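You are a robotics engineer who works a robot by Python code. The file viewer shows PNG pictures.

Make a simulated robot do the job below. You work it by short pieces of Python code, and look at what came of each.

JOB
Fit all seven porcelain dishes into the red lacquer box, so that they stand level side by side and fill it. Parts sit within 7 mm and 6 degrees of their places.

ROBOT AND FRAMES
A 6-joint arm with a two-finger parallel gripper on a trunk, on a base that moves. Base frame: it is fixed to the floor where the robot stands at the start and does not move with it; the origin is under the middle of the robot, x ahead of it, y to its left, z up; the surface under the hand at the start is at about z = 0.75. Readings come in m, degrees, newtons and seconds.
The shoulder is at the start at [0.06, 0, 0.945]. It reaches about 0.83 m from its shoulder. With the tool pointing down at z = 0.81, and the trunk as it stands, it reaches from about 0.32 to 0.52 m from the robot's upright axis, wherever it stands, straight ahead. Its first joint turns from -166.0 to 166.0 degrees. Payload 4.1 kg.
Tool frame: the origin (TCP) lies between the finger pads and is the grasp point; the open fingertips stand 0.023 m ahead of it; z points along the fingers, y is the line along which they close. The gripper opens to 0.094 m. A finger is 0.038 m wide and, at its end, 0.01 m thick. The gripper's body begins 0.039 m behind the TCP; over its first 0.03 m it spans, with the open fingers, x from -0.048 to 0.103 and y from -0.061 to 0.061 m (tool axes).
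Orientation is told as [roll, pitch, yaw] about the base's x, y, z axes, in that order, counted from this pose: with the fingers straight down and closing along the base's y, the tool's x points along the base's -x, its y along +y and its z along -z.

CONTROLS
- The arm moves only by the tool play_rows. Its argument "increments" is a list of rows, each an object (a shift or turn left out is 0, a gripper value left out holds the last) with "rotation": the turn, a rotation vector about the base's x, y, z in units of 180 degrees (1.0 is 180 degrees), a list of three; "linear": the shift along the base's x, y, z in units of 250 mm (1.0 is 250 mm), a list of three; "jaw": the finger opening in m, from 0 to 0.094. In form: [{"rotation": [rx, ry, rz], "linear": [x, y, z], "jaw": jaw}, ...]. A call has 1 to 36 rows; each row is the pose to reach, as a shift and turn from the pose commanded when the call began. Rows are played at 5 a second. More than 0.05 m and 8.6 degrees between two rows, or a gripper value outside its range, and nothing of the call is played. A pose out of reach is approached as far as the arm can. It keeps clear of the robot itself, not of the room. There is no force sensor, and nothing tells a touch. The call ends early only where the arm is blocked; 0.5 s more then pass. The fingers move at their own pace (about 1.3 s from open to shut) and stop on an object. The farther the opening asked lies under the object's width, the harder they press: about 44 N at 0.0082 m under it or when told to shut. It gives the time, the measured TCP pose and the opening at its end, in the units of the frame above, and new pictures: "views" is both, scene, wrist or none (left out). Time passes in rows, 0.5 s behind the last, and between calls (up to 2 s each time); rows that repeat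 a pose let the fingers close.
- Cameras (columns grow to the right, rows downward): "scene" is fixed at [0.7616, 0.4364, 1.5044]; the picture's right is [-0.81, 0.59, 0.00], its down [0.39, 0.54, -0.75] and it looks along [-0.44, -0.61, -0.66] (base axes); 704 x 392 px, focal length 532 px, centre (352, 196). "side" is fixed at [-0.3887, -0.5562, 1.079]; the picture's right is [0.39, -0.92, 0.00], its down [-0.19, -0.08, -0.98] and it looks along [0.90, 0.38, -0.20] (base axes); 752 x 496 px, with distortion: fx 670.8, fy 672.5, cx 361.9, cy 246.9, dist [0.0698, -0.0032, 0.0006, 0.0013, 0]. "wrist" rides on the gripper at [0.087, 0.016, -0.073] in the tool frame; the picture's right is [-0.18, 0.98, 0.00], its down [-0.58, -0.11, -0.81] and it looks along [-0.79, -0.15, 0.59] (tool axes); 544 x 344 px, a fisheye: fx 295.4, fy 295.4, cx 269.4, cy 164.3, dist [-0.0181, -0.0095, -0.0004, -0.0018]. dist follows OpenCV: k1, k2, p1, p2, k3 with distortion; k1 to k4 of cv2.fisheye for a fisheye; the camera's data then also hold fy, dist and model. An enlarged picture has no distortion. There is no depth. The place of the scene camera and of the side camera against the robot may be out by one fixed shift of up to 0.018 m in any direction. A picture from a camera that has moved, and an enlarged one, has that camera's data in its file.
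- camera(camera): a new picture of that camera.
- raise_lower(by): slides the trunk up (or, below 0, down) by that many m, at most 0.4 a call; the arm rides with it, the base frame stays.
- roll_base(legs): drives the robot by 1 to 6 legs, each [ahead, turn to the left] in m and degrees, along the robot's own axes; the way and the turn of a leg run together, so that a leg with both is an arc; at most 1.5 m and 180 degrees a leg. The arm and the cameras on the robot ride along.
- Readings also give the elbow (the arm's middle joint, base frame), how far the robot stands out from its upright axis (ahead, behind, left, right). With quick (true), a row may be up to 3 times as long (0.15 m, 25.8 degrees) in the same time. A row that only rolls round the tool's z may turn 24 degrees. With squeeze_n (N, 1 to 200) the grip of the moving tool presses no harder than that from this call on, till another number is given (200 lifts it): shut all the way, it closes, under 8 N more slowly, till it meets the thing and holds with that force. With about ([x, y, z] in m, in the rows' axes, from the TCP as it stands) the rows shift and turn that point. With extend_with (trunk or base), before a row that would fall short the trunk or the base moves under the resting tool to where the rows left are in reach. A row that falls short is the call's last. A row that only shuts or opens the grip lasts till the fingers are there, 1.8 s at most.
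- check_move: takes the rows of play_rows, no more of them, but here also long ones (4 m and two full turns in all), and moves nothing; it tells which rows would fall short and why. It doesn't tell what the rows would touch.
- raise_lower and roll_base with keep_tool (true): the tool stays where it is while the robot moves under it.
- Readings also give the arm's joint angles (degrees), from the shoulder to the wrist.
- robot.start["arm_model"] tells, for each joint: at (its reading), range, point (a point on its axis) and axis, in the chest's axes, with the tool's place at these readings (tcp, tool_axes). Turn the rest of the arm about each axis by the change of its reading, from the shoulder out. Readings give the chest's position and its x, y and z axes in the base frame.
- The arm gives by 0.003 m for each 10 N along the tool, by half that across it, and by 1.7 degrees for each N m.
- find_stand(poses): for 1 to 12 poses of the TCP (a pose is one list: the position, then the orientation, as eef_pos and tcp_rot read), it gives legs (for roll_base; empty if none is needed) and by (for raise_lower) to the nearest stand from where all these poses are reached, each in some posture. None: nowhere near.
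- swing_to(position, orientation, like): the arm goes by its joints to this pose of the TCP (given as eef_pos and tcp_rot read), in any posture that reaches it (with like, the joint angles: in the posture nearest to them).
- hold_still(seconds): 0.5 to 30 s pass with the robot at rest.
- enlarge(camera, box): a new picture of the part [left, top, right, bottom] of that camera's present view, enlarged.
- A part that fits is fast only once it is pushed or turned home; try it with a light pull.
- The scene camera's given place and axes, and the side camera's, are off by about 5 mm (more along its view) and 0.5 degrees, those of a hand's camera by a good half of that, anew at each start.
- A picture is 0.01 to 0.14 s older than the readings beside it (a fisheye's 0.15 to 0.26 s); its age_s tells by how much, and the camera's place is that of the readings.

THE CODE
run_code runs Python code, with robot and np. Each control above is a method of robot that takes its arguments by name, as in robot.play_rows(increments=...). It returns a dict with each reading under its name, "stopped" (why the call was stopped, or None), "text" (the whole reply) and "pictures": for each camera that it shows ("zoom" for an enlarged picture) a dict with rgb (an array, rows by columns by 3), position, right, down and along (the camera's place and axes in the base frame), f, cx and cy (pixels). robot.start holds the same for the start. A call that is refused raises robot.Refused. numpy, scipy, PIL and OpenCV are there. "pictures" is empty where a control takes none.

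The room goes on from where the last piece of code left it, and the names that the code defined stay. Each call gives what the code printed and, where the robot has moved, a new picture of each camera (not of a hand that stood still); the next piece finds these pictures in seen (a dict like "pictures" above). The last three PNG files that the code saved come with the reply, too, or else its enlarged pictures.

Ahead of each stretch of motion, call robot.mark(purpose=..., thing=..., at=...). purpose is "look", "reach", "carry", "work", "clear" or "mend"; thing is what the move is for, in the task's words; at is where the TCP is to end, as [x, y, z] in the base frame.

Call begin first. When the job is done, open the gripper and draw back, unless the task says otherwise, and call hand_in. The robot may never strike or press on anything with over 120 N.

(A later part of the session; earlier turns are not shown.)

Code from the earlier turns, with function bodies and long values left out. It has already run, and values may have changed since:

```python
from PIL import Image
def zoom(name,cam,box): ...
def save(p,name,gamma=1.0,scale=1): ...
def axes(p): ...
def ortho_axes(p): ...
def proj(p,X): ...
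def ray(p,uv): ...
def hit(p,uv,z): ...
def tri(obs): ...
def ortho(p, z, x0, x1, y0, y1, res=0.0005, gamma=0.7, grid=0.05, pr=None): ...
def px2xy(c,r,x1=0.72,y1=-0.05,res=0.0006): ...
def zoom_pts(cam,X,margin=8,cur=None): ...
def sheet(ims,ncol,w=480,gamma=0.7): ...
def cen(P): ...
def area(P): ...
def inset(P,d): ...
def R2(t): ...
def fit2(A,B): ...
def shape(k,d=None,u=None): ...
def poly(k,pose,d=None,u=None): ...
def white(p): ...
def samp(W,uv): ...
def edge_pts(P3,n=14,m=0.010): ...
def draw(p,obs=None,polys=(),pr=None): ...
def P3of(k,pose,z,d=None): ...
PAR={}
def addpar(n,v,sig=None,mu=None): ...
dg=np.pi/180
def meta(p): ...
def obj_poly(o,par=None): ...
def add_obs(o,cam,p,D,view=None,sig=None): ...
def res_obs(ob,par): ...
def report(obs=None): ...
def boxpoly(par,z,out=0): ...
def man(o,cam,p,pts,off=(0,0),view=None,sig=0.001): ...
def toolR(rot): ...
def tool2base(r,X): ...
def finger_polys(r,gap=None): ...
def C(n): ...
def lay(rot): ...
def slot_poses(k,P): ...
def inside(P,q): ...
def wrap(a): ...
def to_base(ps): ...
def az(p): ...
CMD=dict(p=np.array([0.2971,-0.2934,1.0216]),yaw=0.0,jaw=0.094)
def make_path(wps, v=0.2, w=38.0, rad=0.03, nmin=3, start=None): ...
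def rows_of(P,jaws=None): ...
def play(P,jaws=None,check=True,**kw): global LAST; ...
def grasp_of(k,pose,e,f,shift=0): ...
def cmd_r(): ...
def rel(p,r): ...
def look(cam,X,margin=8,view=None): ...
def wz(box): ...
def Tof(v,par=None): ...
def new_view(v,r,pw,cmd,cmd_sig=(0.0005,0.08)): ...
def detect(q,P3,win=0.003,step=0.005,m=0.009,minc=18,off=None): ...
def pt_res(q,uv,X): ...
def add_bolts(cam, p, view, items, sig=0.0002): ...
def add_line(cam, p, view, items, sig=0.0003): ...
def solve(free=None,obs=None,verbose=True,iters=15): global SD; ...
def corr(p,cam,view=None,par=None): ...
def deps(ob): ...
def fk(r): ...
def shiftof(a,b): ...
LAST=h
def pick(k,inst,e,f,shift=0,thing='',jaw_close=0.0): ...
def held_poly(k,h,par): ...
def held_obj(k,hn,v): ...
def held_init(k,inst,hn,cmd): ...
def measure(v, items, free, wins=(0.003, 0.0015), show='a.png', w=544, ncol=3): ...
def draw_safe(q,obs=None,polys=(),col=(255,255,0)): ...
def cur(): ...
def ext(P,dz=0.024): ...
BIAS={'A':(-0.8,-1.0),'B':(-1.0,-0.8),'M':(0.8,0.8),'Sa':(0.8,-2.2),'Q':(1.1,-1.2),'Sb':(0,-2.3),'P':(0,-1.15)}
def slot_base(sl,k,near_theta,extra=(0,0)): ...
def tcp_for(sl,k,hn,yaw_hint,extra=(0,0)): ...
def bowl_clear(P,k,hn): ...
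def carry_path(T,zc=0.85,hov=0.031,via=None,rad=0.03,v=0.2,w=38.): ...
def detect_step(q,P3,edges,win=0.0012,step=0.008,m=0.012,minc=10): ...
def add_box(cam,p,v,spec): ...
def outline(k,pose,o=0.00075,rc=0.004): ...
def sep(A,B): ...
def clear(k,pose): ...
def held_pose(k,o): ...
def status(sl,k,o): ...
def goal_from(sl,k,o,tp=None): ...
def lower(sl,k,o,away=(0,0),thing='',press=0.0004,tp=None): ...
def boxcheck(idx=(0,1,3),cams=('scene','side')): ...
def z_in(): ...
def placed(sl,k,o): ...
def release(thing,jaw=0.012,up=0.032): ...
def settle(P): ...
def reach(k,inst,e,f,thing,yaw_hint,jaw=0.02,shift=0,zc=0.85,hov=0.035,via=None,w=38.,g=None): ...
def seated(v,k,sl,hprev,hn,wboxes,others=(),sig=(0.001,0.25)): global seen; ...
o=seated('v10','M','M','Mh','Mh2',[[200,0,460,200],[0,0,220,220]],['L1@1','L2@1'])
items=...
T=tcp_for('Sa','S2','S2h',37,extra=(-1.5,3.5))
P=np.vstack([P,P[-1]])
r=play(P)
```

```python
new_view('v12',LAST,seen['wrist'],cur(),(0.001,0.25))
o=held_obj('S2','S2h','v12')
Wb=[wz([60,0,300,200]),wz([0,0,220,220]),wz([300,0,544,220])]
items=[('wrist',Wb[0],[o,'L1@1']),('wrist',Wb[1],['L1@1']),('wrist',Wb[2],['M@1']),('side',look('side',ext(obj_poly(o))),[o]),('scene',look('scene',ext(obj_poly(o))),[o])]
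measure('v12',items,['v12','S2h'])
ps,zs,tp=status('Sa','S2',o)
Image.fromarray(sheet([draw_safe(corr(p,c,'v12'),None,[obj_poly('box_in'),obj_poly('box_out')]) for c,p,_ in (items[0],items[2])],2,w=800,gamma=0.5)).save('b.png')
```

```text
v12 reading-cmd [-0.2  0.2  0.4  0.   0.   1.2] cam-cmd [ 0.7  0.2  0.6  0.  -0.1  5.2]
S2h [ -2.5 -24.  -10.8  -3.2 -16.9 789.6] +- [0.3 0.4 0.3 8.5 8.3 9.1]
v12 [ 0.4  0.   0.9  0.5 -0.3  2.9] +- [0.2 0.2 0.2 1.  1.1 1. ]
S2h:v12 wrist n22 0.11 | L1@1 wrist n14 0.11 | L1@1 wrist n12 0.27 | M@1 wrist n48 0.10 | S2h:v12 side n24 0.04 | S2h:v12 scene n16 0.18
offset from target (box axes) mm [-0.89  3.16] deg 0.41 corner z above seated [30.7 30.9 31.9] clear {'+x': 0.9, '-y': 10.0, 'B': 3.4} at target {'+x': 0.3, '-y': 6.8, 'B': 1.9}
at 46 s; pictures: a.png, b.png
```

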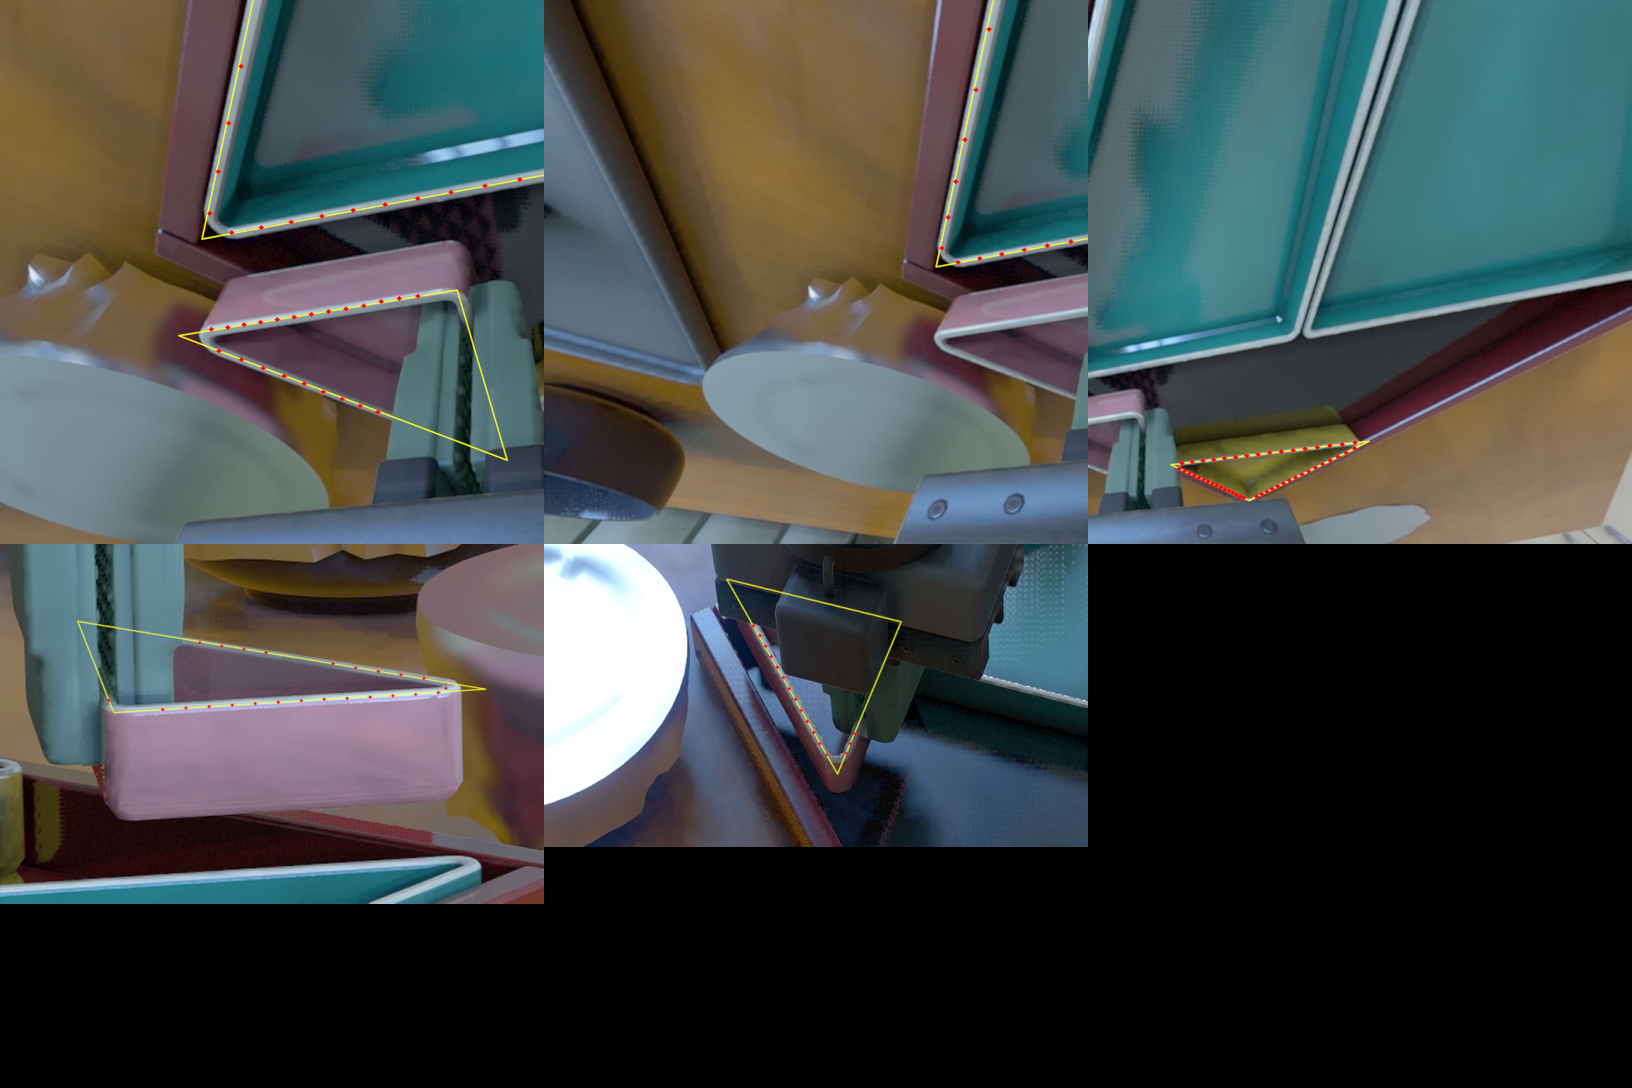

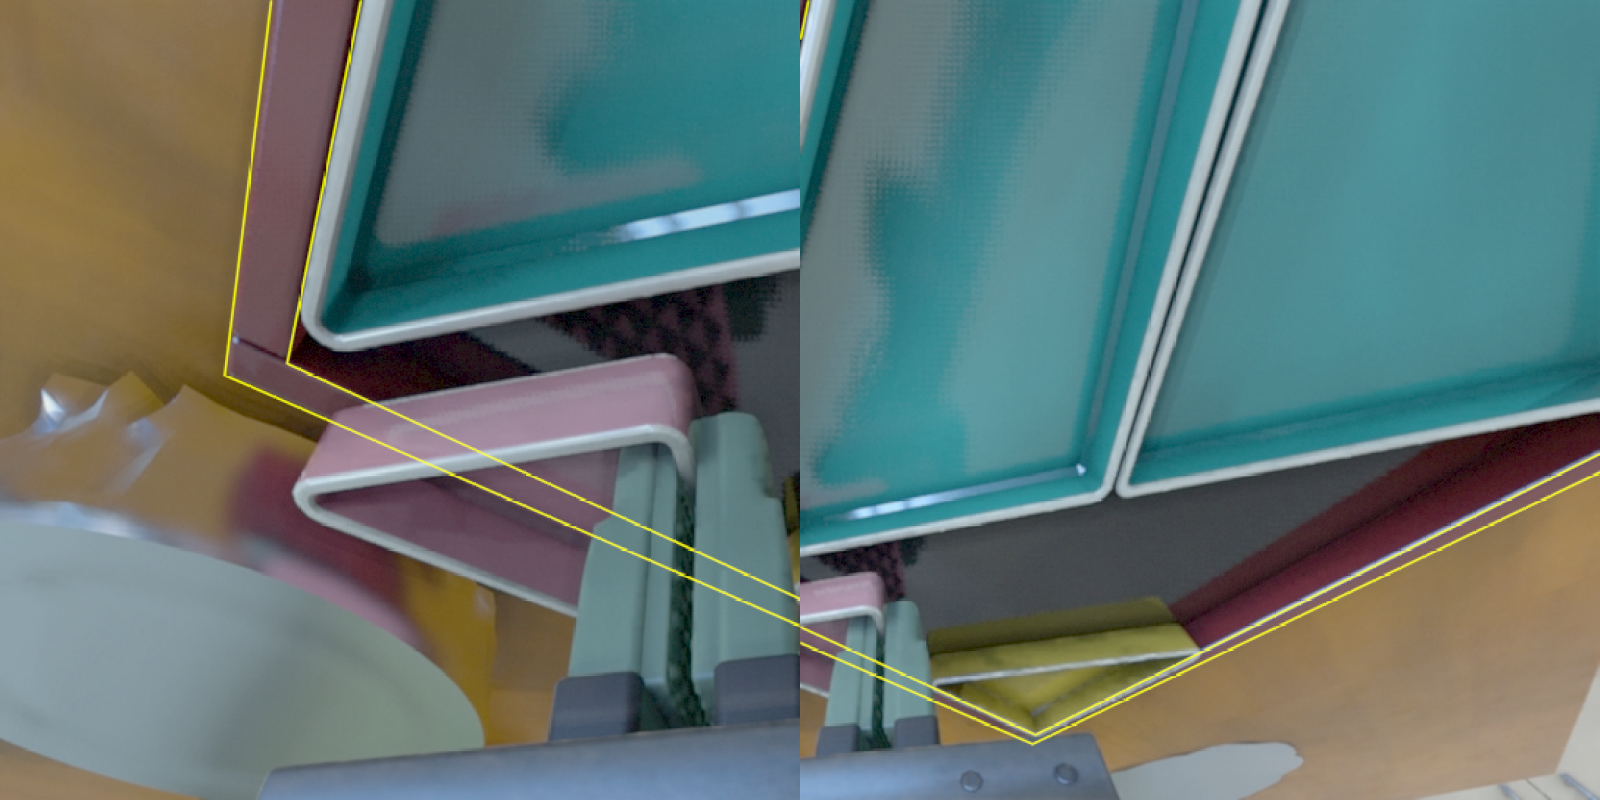

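```python
BIAS['Sa']=(0.1,-2.4)
r=lower('Sa','S2',o,away=(-1.6,3.2),thing='small pink triangle dish',press=0.0008)
o=seated('v13','S2','Sa','S2h','S2h2',[[60,0,300,200],[290,0,544,220]],['L1@1','M@1'])
```

```text
goal [ 0.50805162  0.00975536  0.79167645 36.5273046 ] from [ 0.50779411  0.0130791   0.82282302 36.93255873]
10 rows; stopped: None t 47.9 pos [0.5074, 0.0082, 0.7926] rot [-0.1, -0.1, 36.6] gap 0.002 err mm [-0.7 -1.6  1.7] yaw err 0.07 chest [0.0001, 0.0006, 0.9446] q [-1.2, 31.4, 0.0, 106.1, 0.0, 42.5, -35.4]
v13 reading-cmd [-0.7 -1.6  1.7 -0.4 -2.4  1.3] cam-cmd [ 0.8  1.   1.2  0.1 -0.5  2.7]
v13 [ 0.4 -0.1  1.6  0.4 -1.2  1.5] +- [0.2 0.2 0.2 0.9 1.1 1.1]
S2h2 [ -2.1 -23.7 -10.9  -1.2 -25.5 792.3] +- [0.3 0.3 0.3 8.  8.2 8.3]
S2h2:v13 wrist n23 0.10 | L1@1 wrist n14 0.17 | S2h2:v13 wrist n6 0.16 | L1@1 wrist n18 0.10 | M@1 wrist n28 0.08 | S2h2:v13 side n25 0.10 | S2h2:v13 scene n15 0.29
offset from target (box axes) mm [0.06 0.4 ] deg 0.09 corner z above seated [-0.9 -0.8  1. ] clear {'+x': 0.5, '-y': 7.0, 'B': 1.9} at target {'+x': 0.6, '-y': 6.6, 'B': 1.6}
at 48 s; pictures: scene, wrist, side, a.png
```

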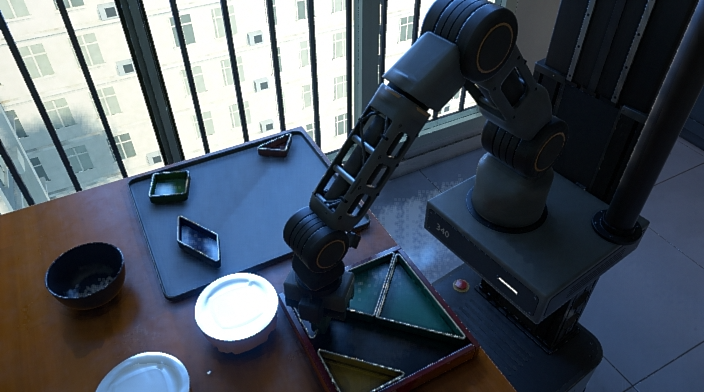

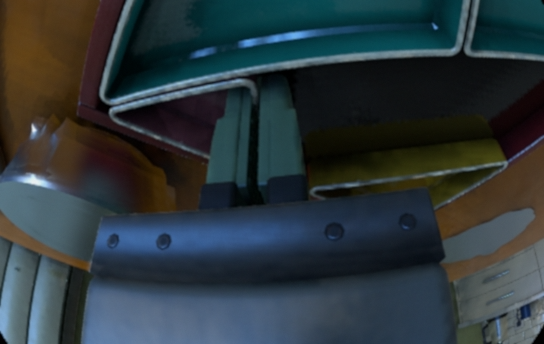

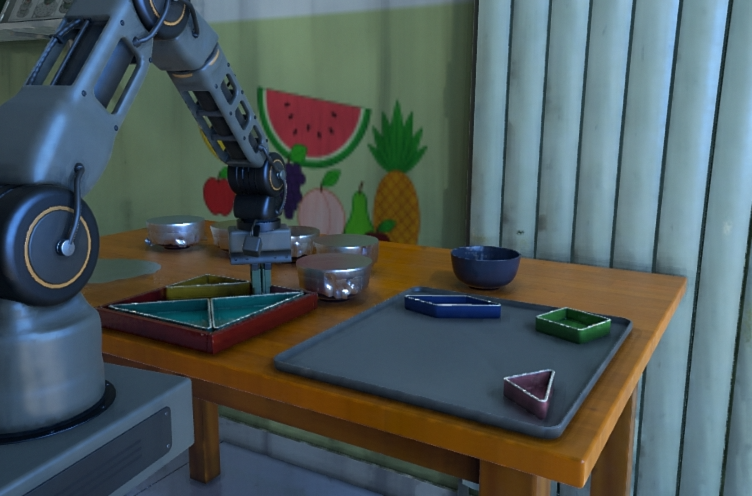

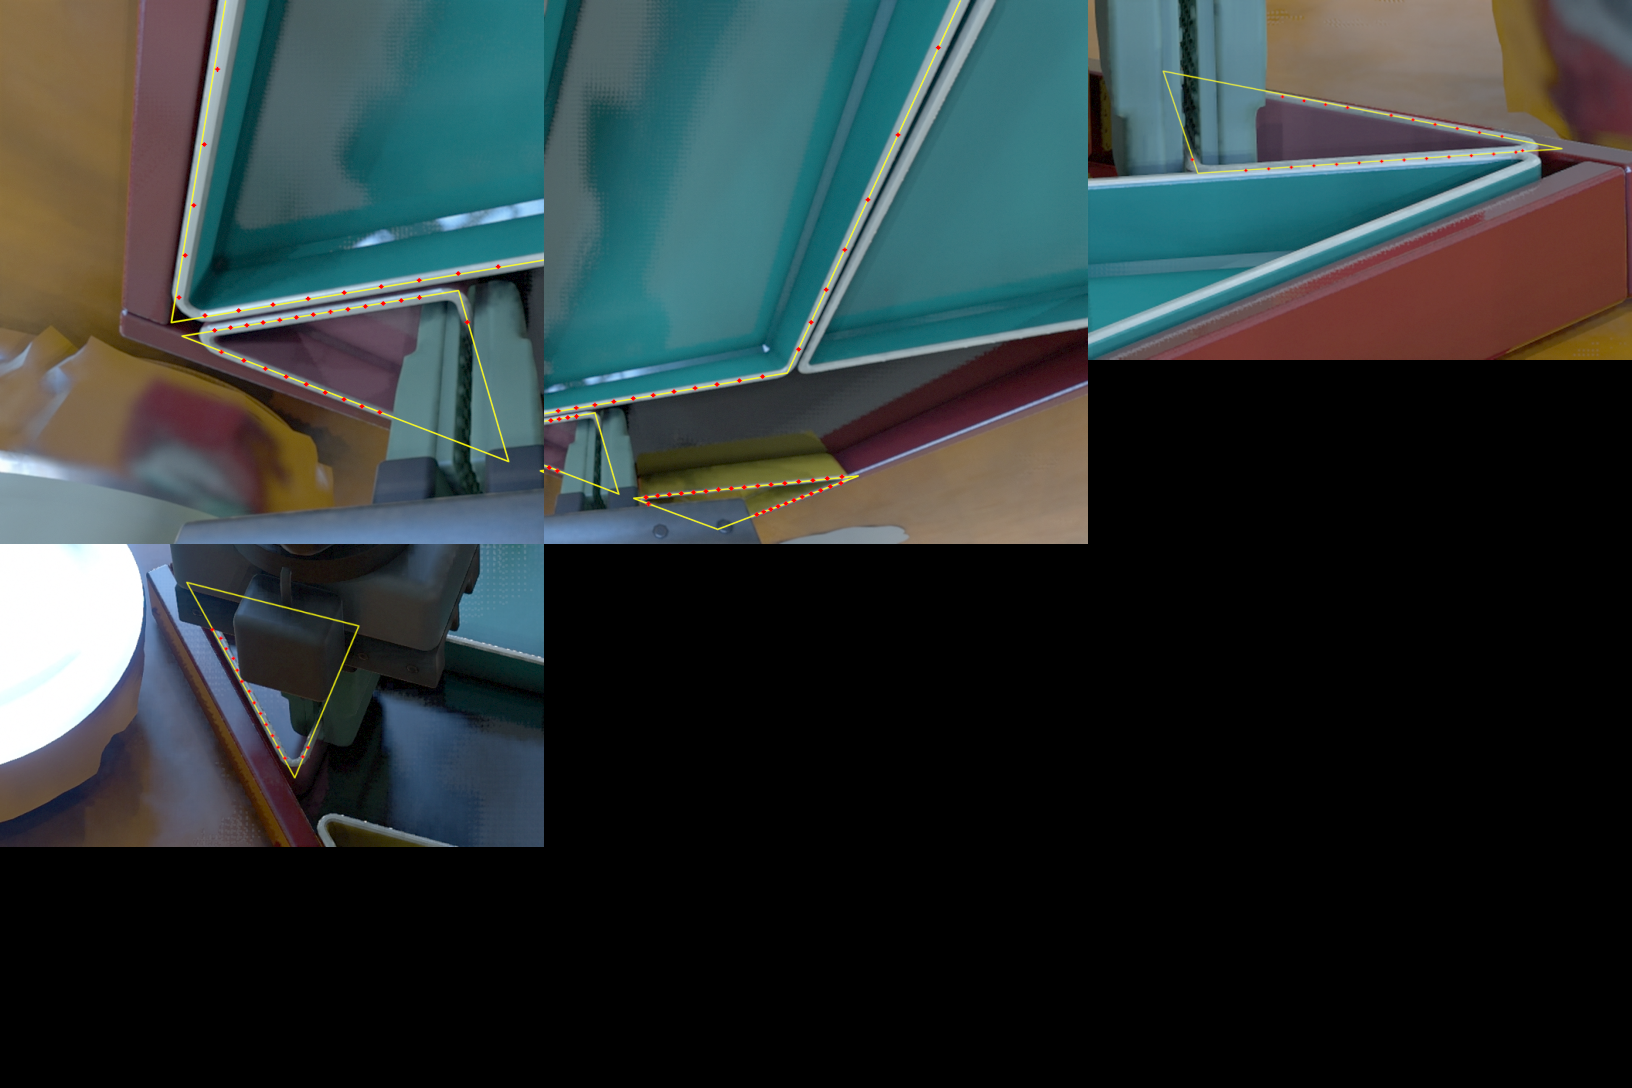

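```python
placed('Sa','S2',o)
release('small pink triangle dish',jaw=0.010)
g,y=grasp_of('Q',PAR['Q@0'],0,180); print(g,y)
robot.mark(purpose='reach',thing='green square dish',at=[g[0],g[1],0.786])
s=cur(); e=np.array([g[0]-0.06,g[1],0.84,y]); a=s+(e-s)*0.08; a[2]=0.855; b=s+(e-s)*0.8; b[2]=0.855
P=make_path([a,b,e],rad=0.03)
r=play(P,[0.02]*len(P)); b0=np.array(r['robot x, y, heading'])
r=robot.roll_base(legs=[[0.06,0]]); print(r['text']); b1=np.array(r['robot x, y, heading'])
LAST=r
dth=(b1[2]-b0[2]); CMD['p'][:2]=R2(dth*dg)@(CMD['p'][:2]-b0[:2])+b1[:2]; CMD['yaw']+=dth; print(CMD)
```

```text
4 rows; stopped: None t 49.5 pos [0.5077, 0.0087, 0.8247] rot [-0.1, -0.1, 36.6] gap 0.0097 err mm [-0.4 -1.1  1.8] yaw err 0.07 chest [0.0001, 0.0006, 0.9445] q [-1.2, 27.7, 0.0, 105.3, -0.1, 46.9, -35.4]
[ 0.54495889 -0.45023838] 61.853664747178186
15 rows; stopped: None t 53.0 pos [0.484, -0.451, 0.8414] rot [-0.2, 0.1, 61.8] gap 0.0196 err mm [-1.  -0.8  1.4] yaw err -0.05 chest [0.0, 0.0006, 0.9445] q [46.7, 58.5, 0.0, 47.7, 0.0, 73.6, -108.5]
time: 54.1
eef_pos: [0.5445, -0.4512, 0.8401]
tcp_rot: [-0.2, 0.1, 61.7]
finger_gap: 0.0196
joint angles: [46.7, 58.6, 0.0, 47.7, 0.0, 73.6, -108.5]
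elbow: [0.315, -0.2063, 1.0771]
trunk travel left (down, up): [-0.375, 0.215]
robot x, y, heading: [0.0604, 0.0024, 0.1]
stands out: [0.54, 0.255, 0.268, 0.548]
chest position: [0.0606, -0.0005, 0.9457]
chest axes: [[1.0, 0.0, -0.0002], [0.0, 1.0, 0.0001], [0.0002, -0.0001, 1.0]]
{'p': array([ 0.54434379, -0.44689442,  0.84      ]), 'yaw': np.float64(61.95366474717819), 'jaw': 0.094}
at 54 s; pictures: scene, wrist, side
```

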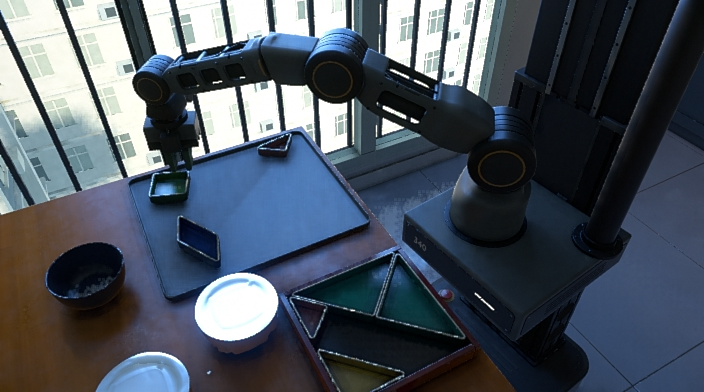

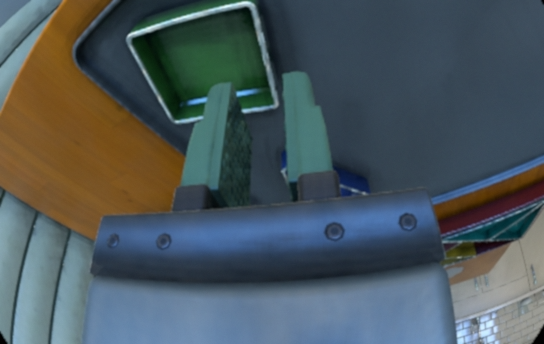

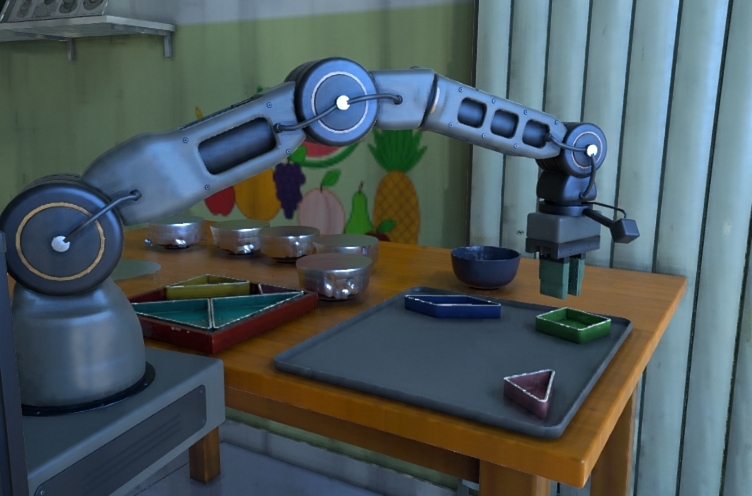

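```python
CMD['p']=np.array([0.5450,-0.4503,0.840]); CMD['yaw']=61.8
new_view('v14',LAST,seen['wrist'],cur(),(0.002,0.3))
items=[('wrist',wz([110,0,300,140]),['Q@0']),('side',look('side',ext(obj_poly('Q@0'))),['Q@0']),('scene',look('scene',ext(obj_poly('Q@0'))),['Q@0']),
       ('side',look('side',ext(obj_poly('S2@1'))),['S2@1']),('scene',look('scene',ext(obj_poly('S2@1'))),['S2@1']),('scene',look('scene',ext(obj_poly('M@1'))),['M@1'])]
measure('v14',items,['v14','S2@1','Q@0','M@1'])
print(clear('S2',PAR['S2@1']), fk(LAST))
```

```text
v14 reading-cmd [-0.5 -0.9  0.1 -3.2 -2.2 -1.7] cam-cmd [-1.  -0.1  0.1 -2.7  0.8  0.6]
Q@0 [  577.1  -467.4 -2061.7] +- [0.1 0.1 3.6]
M@1 [ 520.9  121.3 -925.1] +- [0.1 0.2 3. ]
S2@1 [ 519.8  -11.1 1425.8] +- [0.2 0.3 6.9]
v14 [-0.8 -0.8  0.3 -3.  -0.9 -0.7] +- [0.2 0.2 0.2 1.2 1.2 1.2]
Q@0 wrist n50 0.09 | Q@0 side n54 0.04 | Q@0 scene n56 0.06 | S2@1 side n42 0.10 | S2@1 scene n42 0.16 | M@1 scene n37 0.10
{'+x': 1.4, '-y': 6.2, 'B': 0.5} (array([ 0.54521358, -0.45105606,  0.8406202 ]), array([-0.08709955,  0.02832014, 61.79721338]))
at 54 s; pictures: a.png
```

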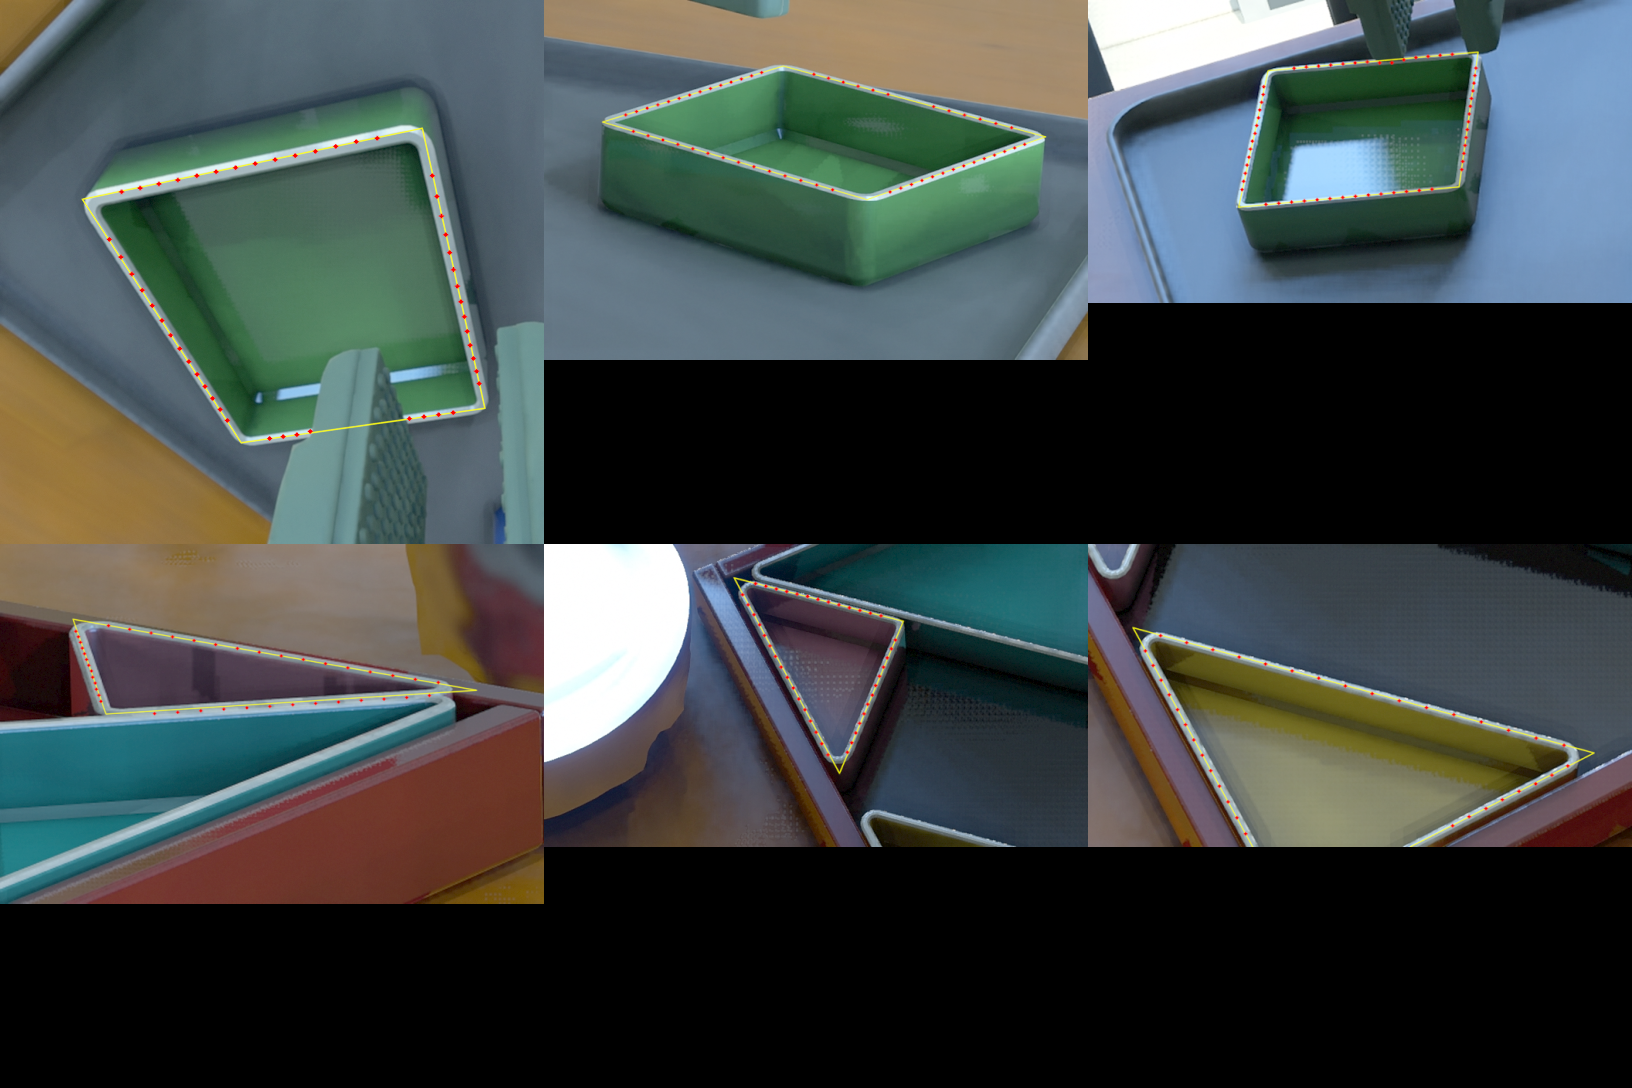

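```python
r=pick('Q','Q@0',0,180,thing='green square dish')
assert 0.0012<r['finger_gap']<0.0035
held_init('Q','Q@0','Qh',cur())
T=tcp_for('Q','Q','Qh',37,extra=(-1.5,1.5)); print(T)
tp=slot_base('Q','Q',37*dg+PAR['Qh'][5]); print(clear('Q',tp))
P=carry_path(T,zc=0.845,via=[(0.452,-0.12,0.865,46)],rad=[0.03,0.12,0.022]); P=np.vstack([P,P[-1]]); print(len(P),bowl_clear(P,'Q','Qh'))
assert bowl_clear(P,'Q','Qh')>0.01
robot.mark(purpose='carry',thing='green square dish',at=T[:3].tolist())
r=play(P)
```

```text
grasp [ 0.54493492 -0.45022622] 61.8750150608215 0.78561773148447
8 rows; stopped: None t 56.5 pos [0.5429, -0.4502, 0.7866] rot [-0.2, 0.1, 61.7] gap 0.0026 err mm [-2.  0.  1.] yaw err -0.18 chest [0.0603, -0.0005, 0.9457] q [46.8, 62.2, 0.0, 50.3, 0.0, 67.3, -108.5]
[ 0.47012946  0.08064425  0.79182302 36.93255873]
{'+x': 1.9, 'A': 7.6, 'B': 3.1, 'M': 2.1, 'Sa': 1.6}
21 0.006568498812999299
Traceback (most recent call last):
  File "code49", line 8, in <module>
    assert bowl_clear(P,'Q','Qh')>0.01
           ^^^^^^^^^^^^^^^^^^^^^^^^^^^
AssertionError
at 57 s; pictures: scene, wrist, side
```

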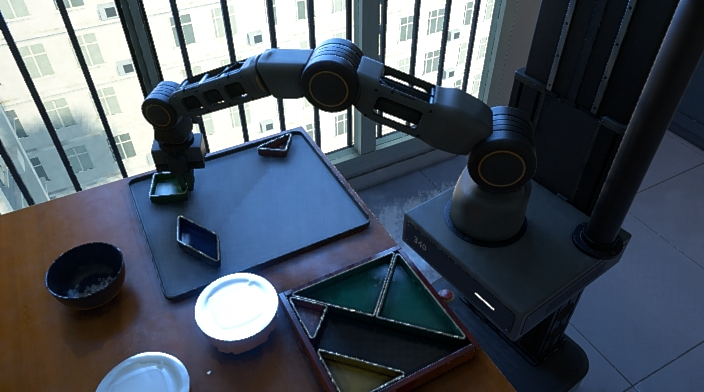

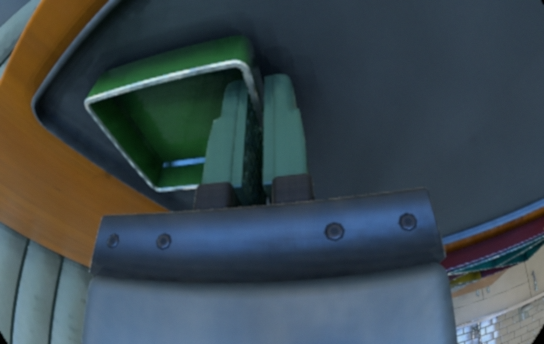

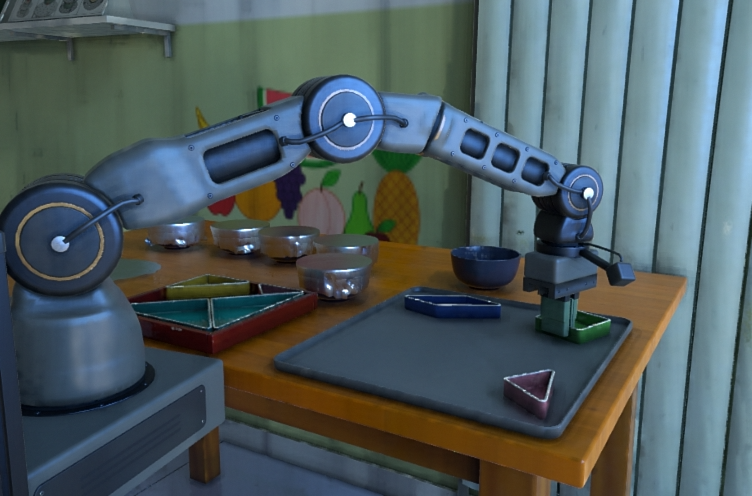

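```python
BIAS['Q']=(0.6,-1.4)
T=tcp_for('Q','Q','Qh',37,extra=(-1.5,1.5)); print(T)
tp=slot_base('Q','Q',37*dg+PAR['Qh'][5]); print(clear('Q',tp))
P=carry_path(T,zc=0.847,via=[(0.438,-0.09,0.88,45)],rad=[0.03,0.12,0.022]); P=np.vstack([P,P[-1]]); print(len(P),bowl_clear(P,'Q','Qh'))
assert bowl_clear(P,'Q','Qh')>0.012
robot.mark(purpose='carry',thing='green square dish',at=T[:3].tolist())
r=play(P)
seen={c:robot.camera(camera=c)['pictures'][c] for c in('scene','side','wrist')}
new_view('v15',LAST,seen['wrist'],cur(),(0.0015,0.25))
o=held_obj('Q','Qh','v15')
Wb=[wz([60,0,300,200]),wz([280,0,544,220])]
items=[('wrist',Wb[0],[o,'L1@1']),('wrist',Wb[1],['M@1','L2@1']),('side',look('side',ext(obj_poly(o))),[o]),('scene',look('scene',ext(obj_poly(o))),[o])]
measure('v15',items,['v15','Qh'],ncol=2,w=700)
ps,zs,tp=status('Q','Q',o)
```

```text
[ 0.46960634  0.0805164   0.79182302 36.93255873]
{'+x': 2.4, 'A': 7.2, 'B': 2.6, 'M': 2.6, 'Sa': 1.8}
21 0.02378018017163873
21 rows; stopped: None t 61.0 pos [0.4691, 0.0803, 0.8227] rot [-0.1, -0.1, 37.1] gap 0.0019 err mm [-0.5 -0.2 -0.1] yaw err 0.17 chest [0.0603, -0.0003, 0.9457] q [-12.9, 15.1, 0.0, 125.5, -0.1, 39.4, -24.1]
v15 reading-cmd [-0.5 -0.2 -0.1 -0.3 -2.4  2.9] cam-cmd [-0.2 -0.6  0.6  1.3 -1.2  3.9]
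Qh [    1.2   -36.7   -10.2     0.8    -0.1 -3143.4] +- [0.2 0.2 0.2 5.4 3.1 4.9]
v15 [-0.1 -0.4  0.3 -0.2 -1.3  3. ] +- [0.1 0.1 0.2 1.1 1.1 0.9]
Qh:v15 wrist n37 0.05 | L1@1 wrist n15 0.05 | M@1 wrist n21 0.20 | L2@1 wrist n27 0.10 | Qh:v15 side n51 0.09 | Qh:v15 scene n30 0.16
offset from target (box axes) mm [-0.43  1.91] deg 0.07 corner z above seated [31.2 31.1 31.1 31.2] clear {'+x': 2.8, 'A': 6.8, 'B': 3.6, 'M': 1.6, 'Sa': 3.4} at target {'+x': 2.4, 'A': 7.2, 'B': 2.6, 'M': 2.6, 'Sa': 1.8}
at 61 s; pictures: scene, wrist, side, a.png
```

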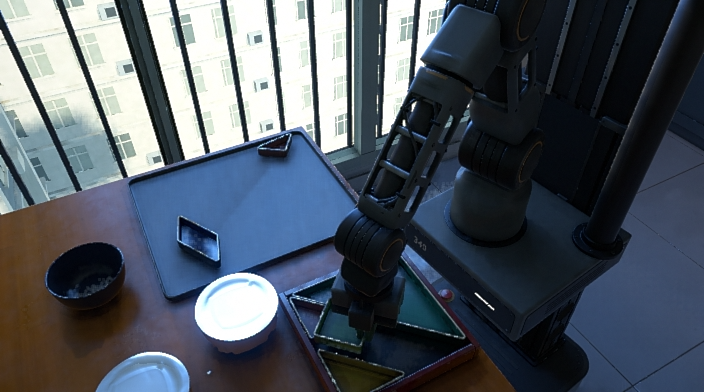

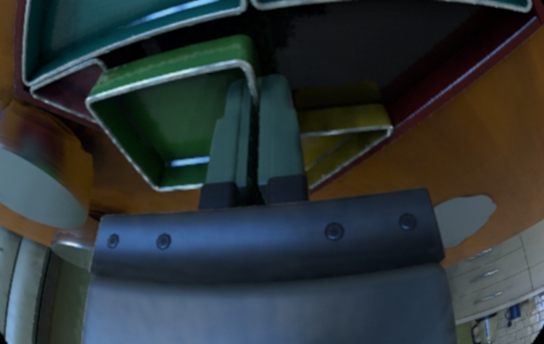

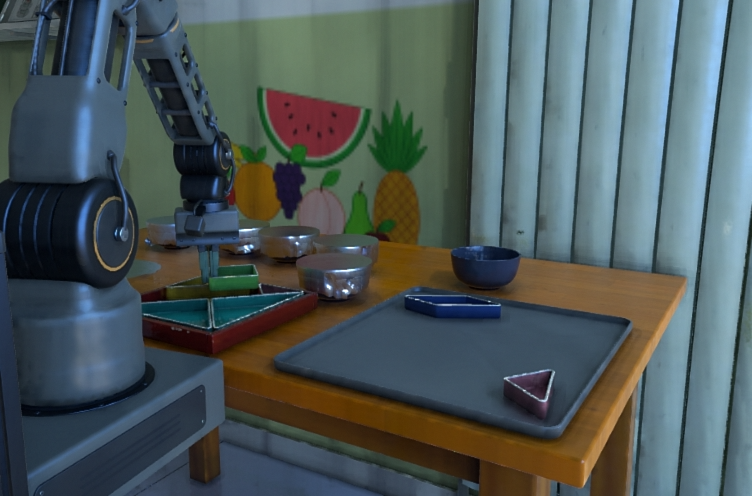

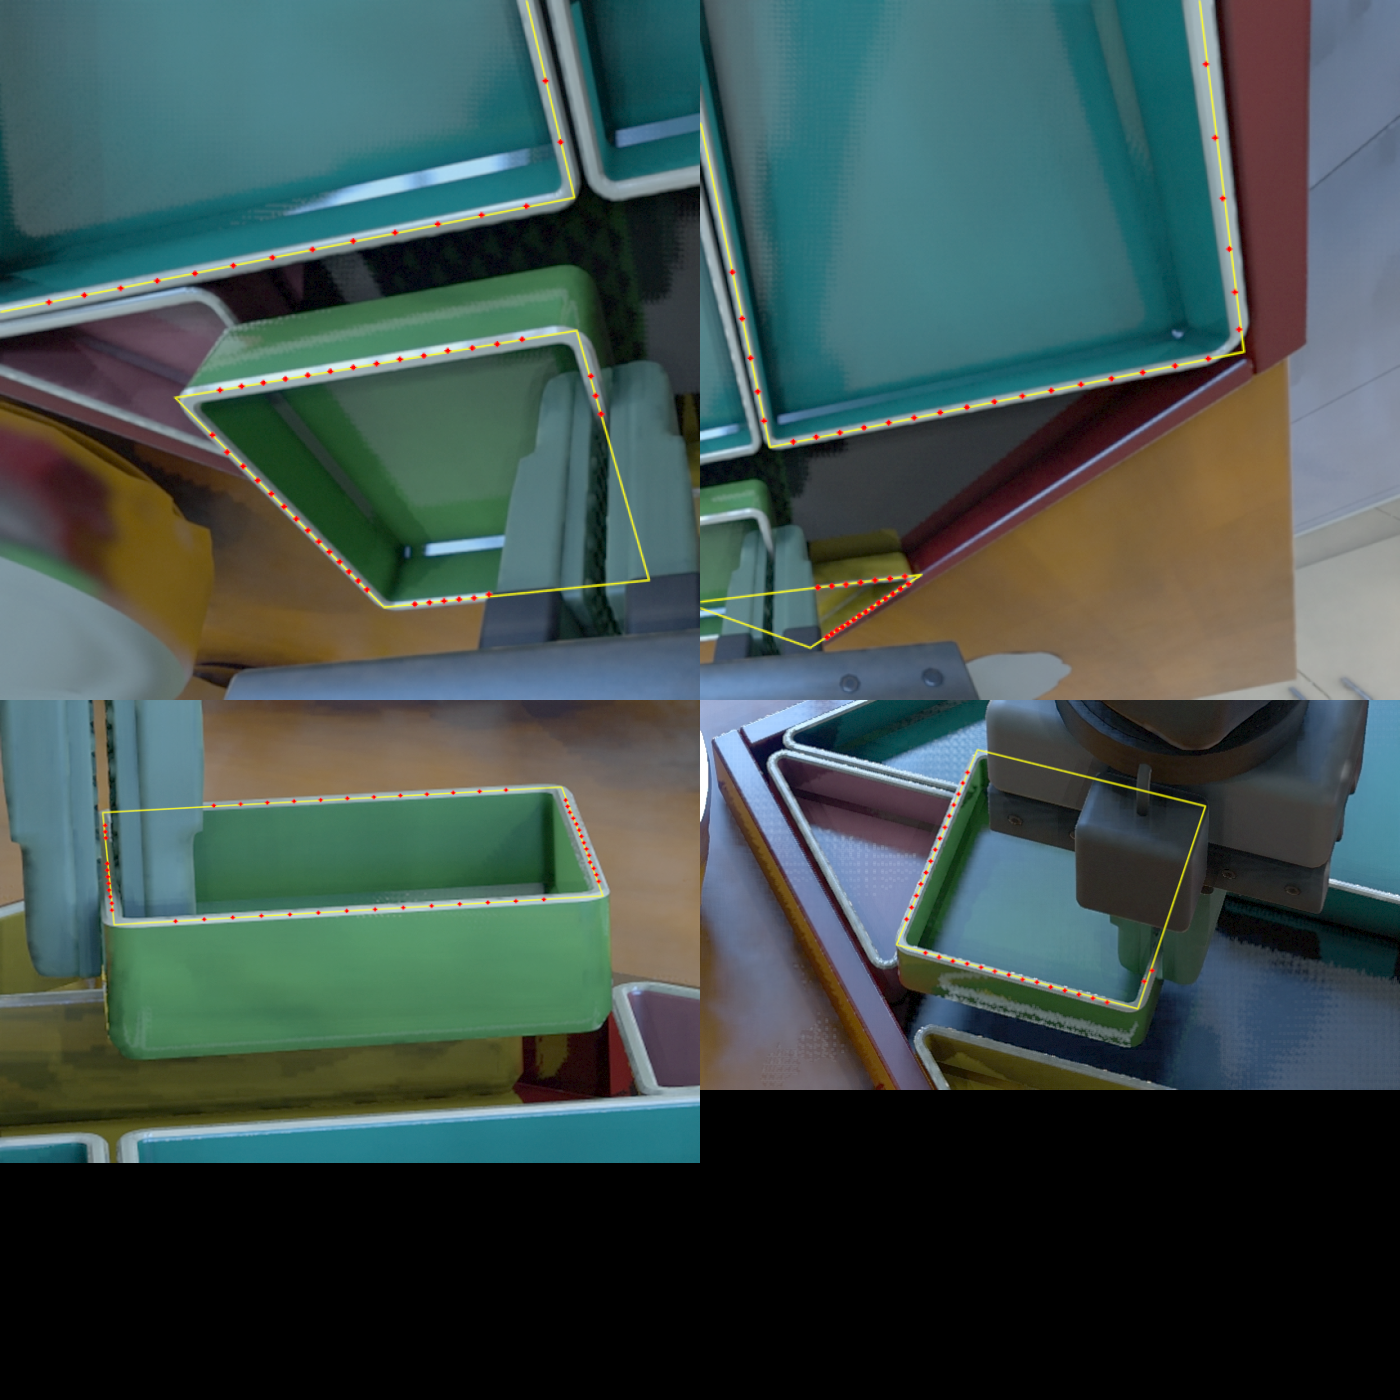

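```python
BIAS['Q']=(0.9,-1.8)
r=lower('Q','Q',o,away=(-1.3,1.3),thing='green square dish',press=0.0006)
o=seated('v16','Q','Q','Qh','Qh2',[[40,0,300,200],[280,0,544,220]],['L1@1','L2@1','M@1'])
```

```text
goal [ 0.47003503  0.07815174  0.79166289 36.86265583] from [ 0.46960634  0.0805164   0.82282302 36.93255873]
10 rows; stopped: None t 63.1 pos [0.4679, 0.0765, 0.7919] rot [-0.1, 0.0, 37.1] gap 0.0019 err mm [-2.1 -1.7  0.8] yaw err 0.24 chest [0.0602, -0.0003, 0.9458] q [-12.5, 19.5, 0.0, 126.3, -0.2, 34.1, -24.4]
v16 reading-cmd [-2.1 -1.7  0.8 -1.4 -1.   4.1] cam-cmd [-1.9 -0.2  1.3 -0.4  1.1  5. ]
v16 [-1.  -0.5  1.4 -0.3  0.   4.4] +- [0.2 0.1 0.2 1.1 1.1 0.9]
Qh2 [    1.8   -36.7   -10.7     1.2   -16.7 -3142.7] +- [0.2 0.2 0.2 5.5 3.6 4.6]
Qh2:v16 wrist n37 0.12 | L1@1 wrist n18 0.06 | L2@1 wrist n5 0.09 | M@1 wrist n5 0.10 | Qh2:v16 wrist n9 0.23 | L1@1 wrist n5 0.14 | L2@1 wrist n21 0.15 | M@1 wrist n15 0.11 | Qh2:v16 side n51 0.19 | Qh2:v16 scene n30 0.11
offset from target (box axes) mm [-0.45  0.16] deg 0.11 corner z above seated [ 0.6 -0.6 -0.7  0.5] clear {'+x': 2.5, 'A': 7.0, 'B': 2.3, 'M': 2.9, 'Sa': 1.7} at target {'+x': 2.1, 'A': 7.5, 'B': 2.5, 'M': 2.7, 'Sa': 1.3}
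at 63 s; pictures: scene, wrist, side, a.png
```

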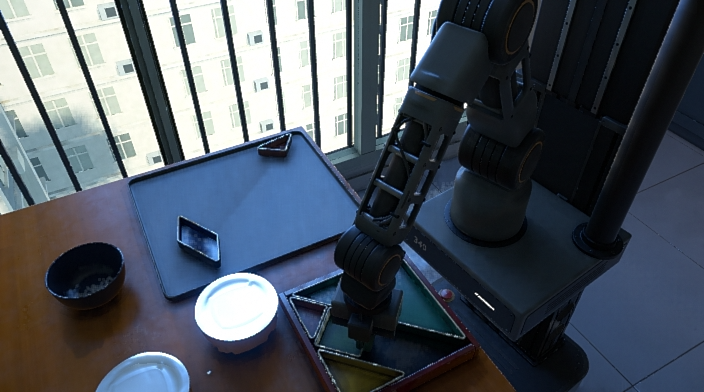

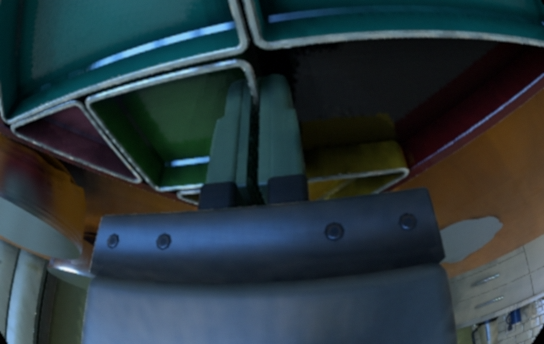

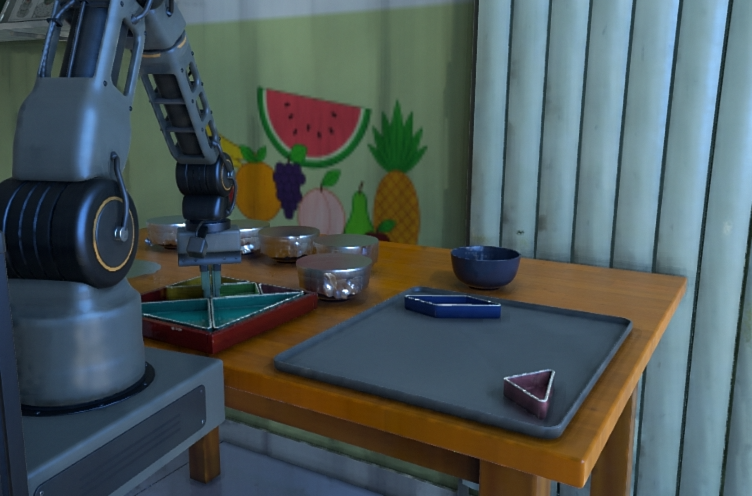

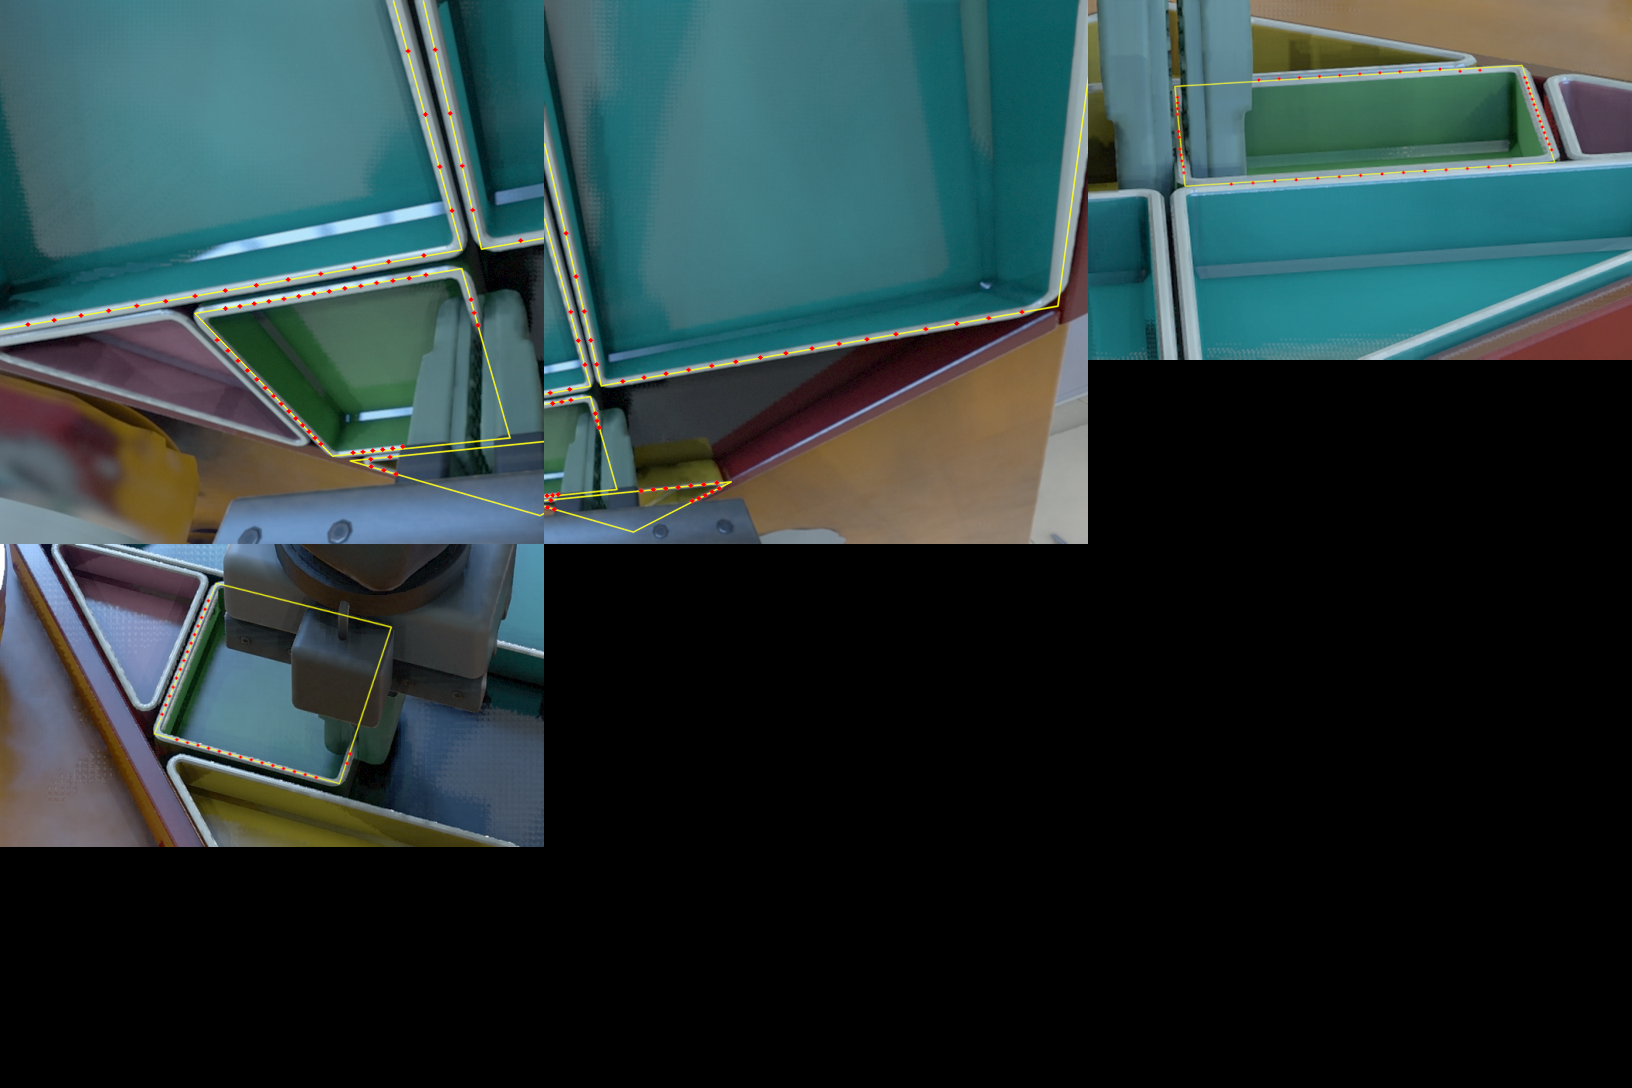

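```python
placed('Q','Q',o)
release('green square dish')
r=reach('S1','S1@0',1,0,'small pink triangle dish on the tray',2,jaw=0.014)
seen={c:robot.camera(camera=c)['pictures'][c] for c in('scene','side','wrist')}
new_view('v17',LAST,seen['wrist'],cur(),(0.001,0.15))
items=[('wrist',wz([220,0,440,160]),['S1@0']),('side',look('side',ext(obj_poly('Q@1'))),['Q@1']),('scene',look('scene',ext(obj_poly('Q@1'))),['Q@1'])]
measure('v17',items,['v17','Q@1'])
print(clear('Q',PAR['Q@1']))
```

```text
4 rows; stopped: None t 64.8 pos [0.4678, 0.0773, 0.8232] rot [-0.2, 0.0, 36.8] gap 0.0119 err mm [-2.2 -0.9  0.1] yaw err -0.06 chest [0.0602, -0.0003, 0.9457] q [-12.6, 14.9, 0.0, 125.6, -0.2, 39.5, -24.1]
19 rows; stopped: None t 69.0 pos [0.3236, -0.4715, 0.8206] rot [-0.1, 0.2, 2.2] gap 0.0138 err mm [ 0.8 -0.8 -0. ] yaw err 0.22 chest [0.0603, -0.0005, 0.9457] q [66.6, 38.0, 0.0, 88.4, -0.3, 53.6, -68.7]
v17 reading-cmd [ 0.8 -0.8 -0.  -1.9  3.4  3.8] cam-cmd [-0.1 -0.7  0.9 -0.8  4.7  4.6]
Q@1 [  492.3    49.3 -2497.7] +- [0.2 0.2 5.7]
v17 [ 0.3 -0.7  0.2 -1.1  3.4  3.4] +- [0.2 0.1 0.3 1.1 1.1 1.1]
S1@0 wrist n34 0.16 | Q@1 side n56 0.18 | Q@1 scene n56 0.07
{'+x': 2.9, 'A': 6.7, 'B': 2.0, 'M': 3.2, 'Sa': 1.9}
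at 69 s; pictures: scene, wrist, side, a.png
```

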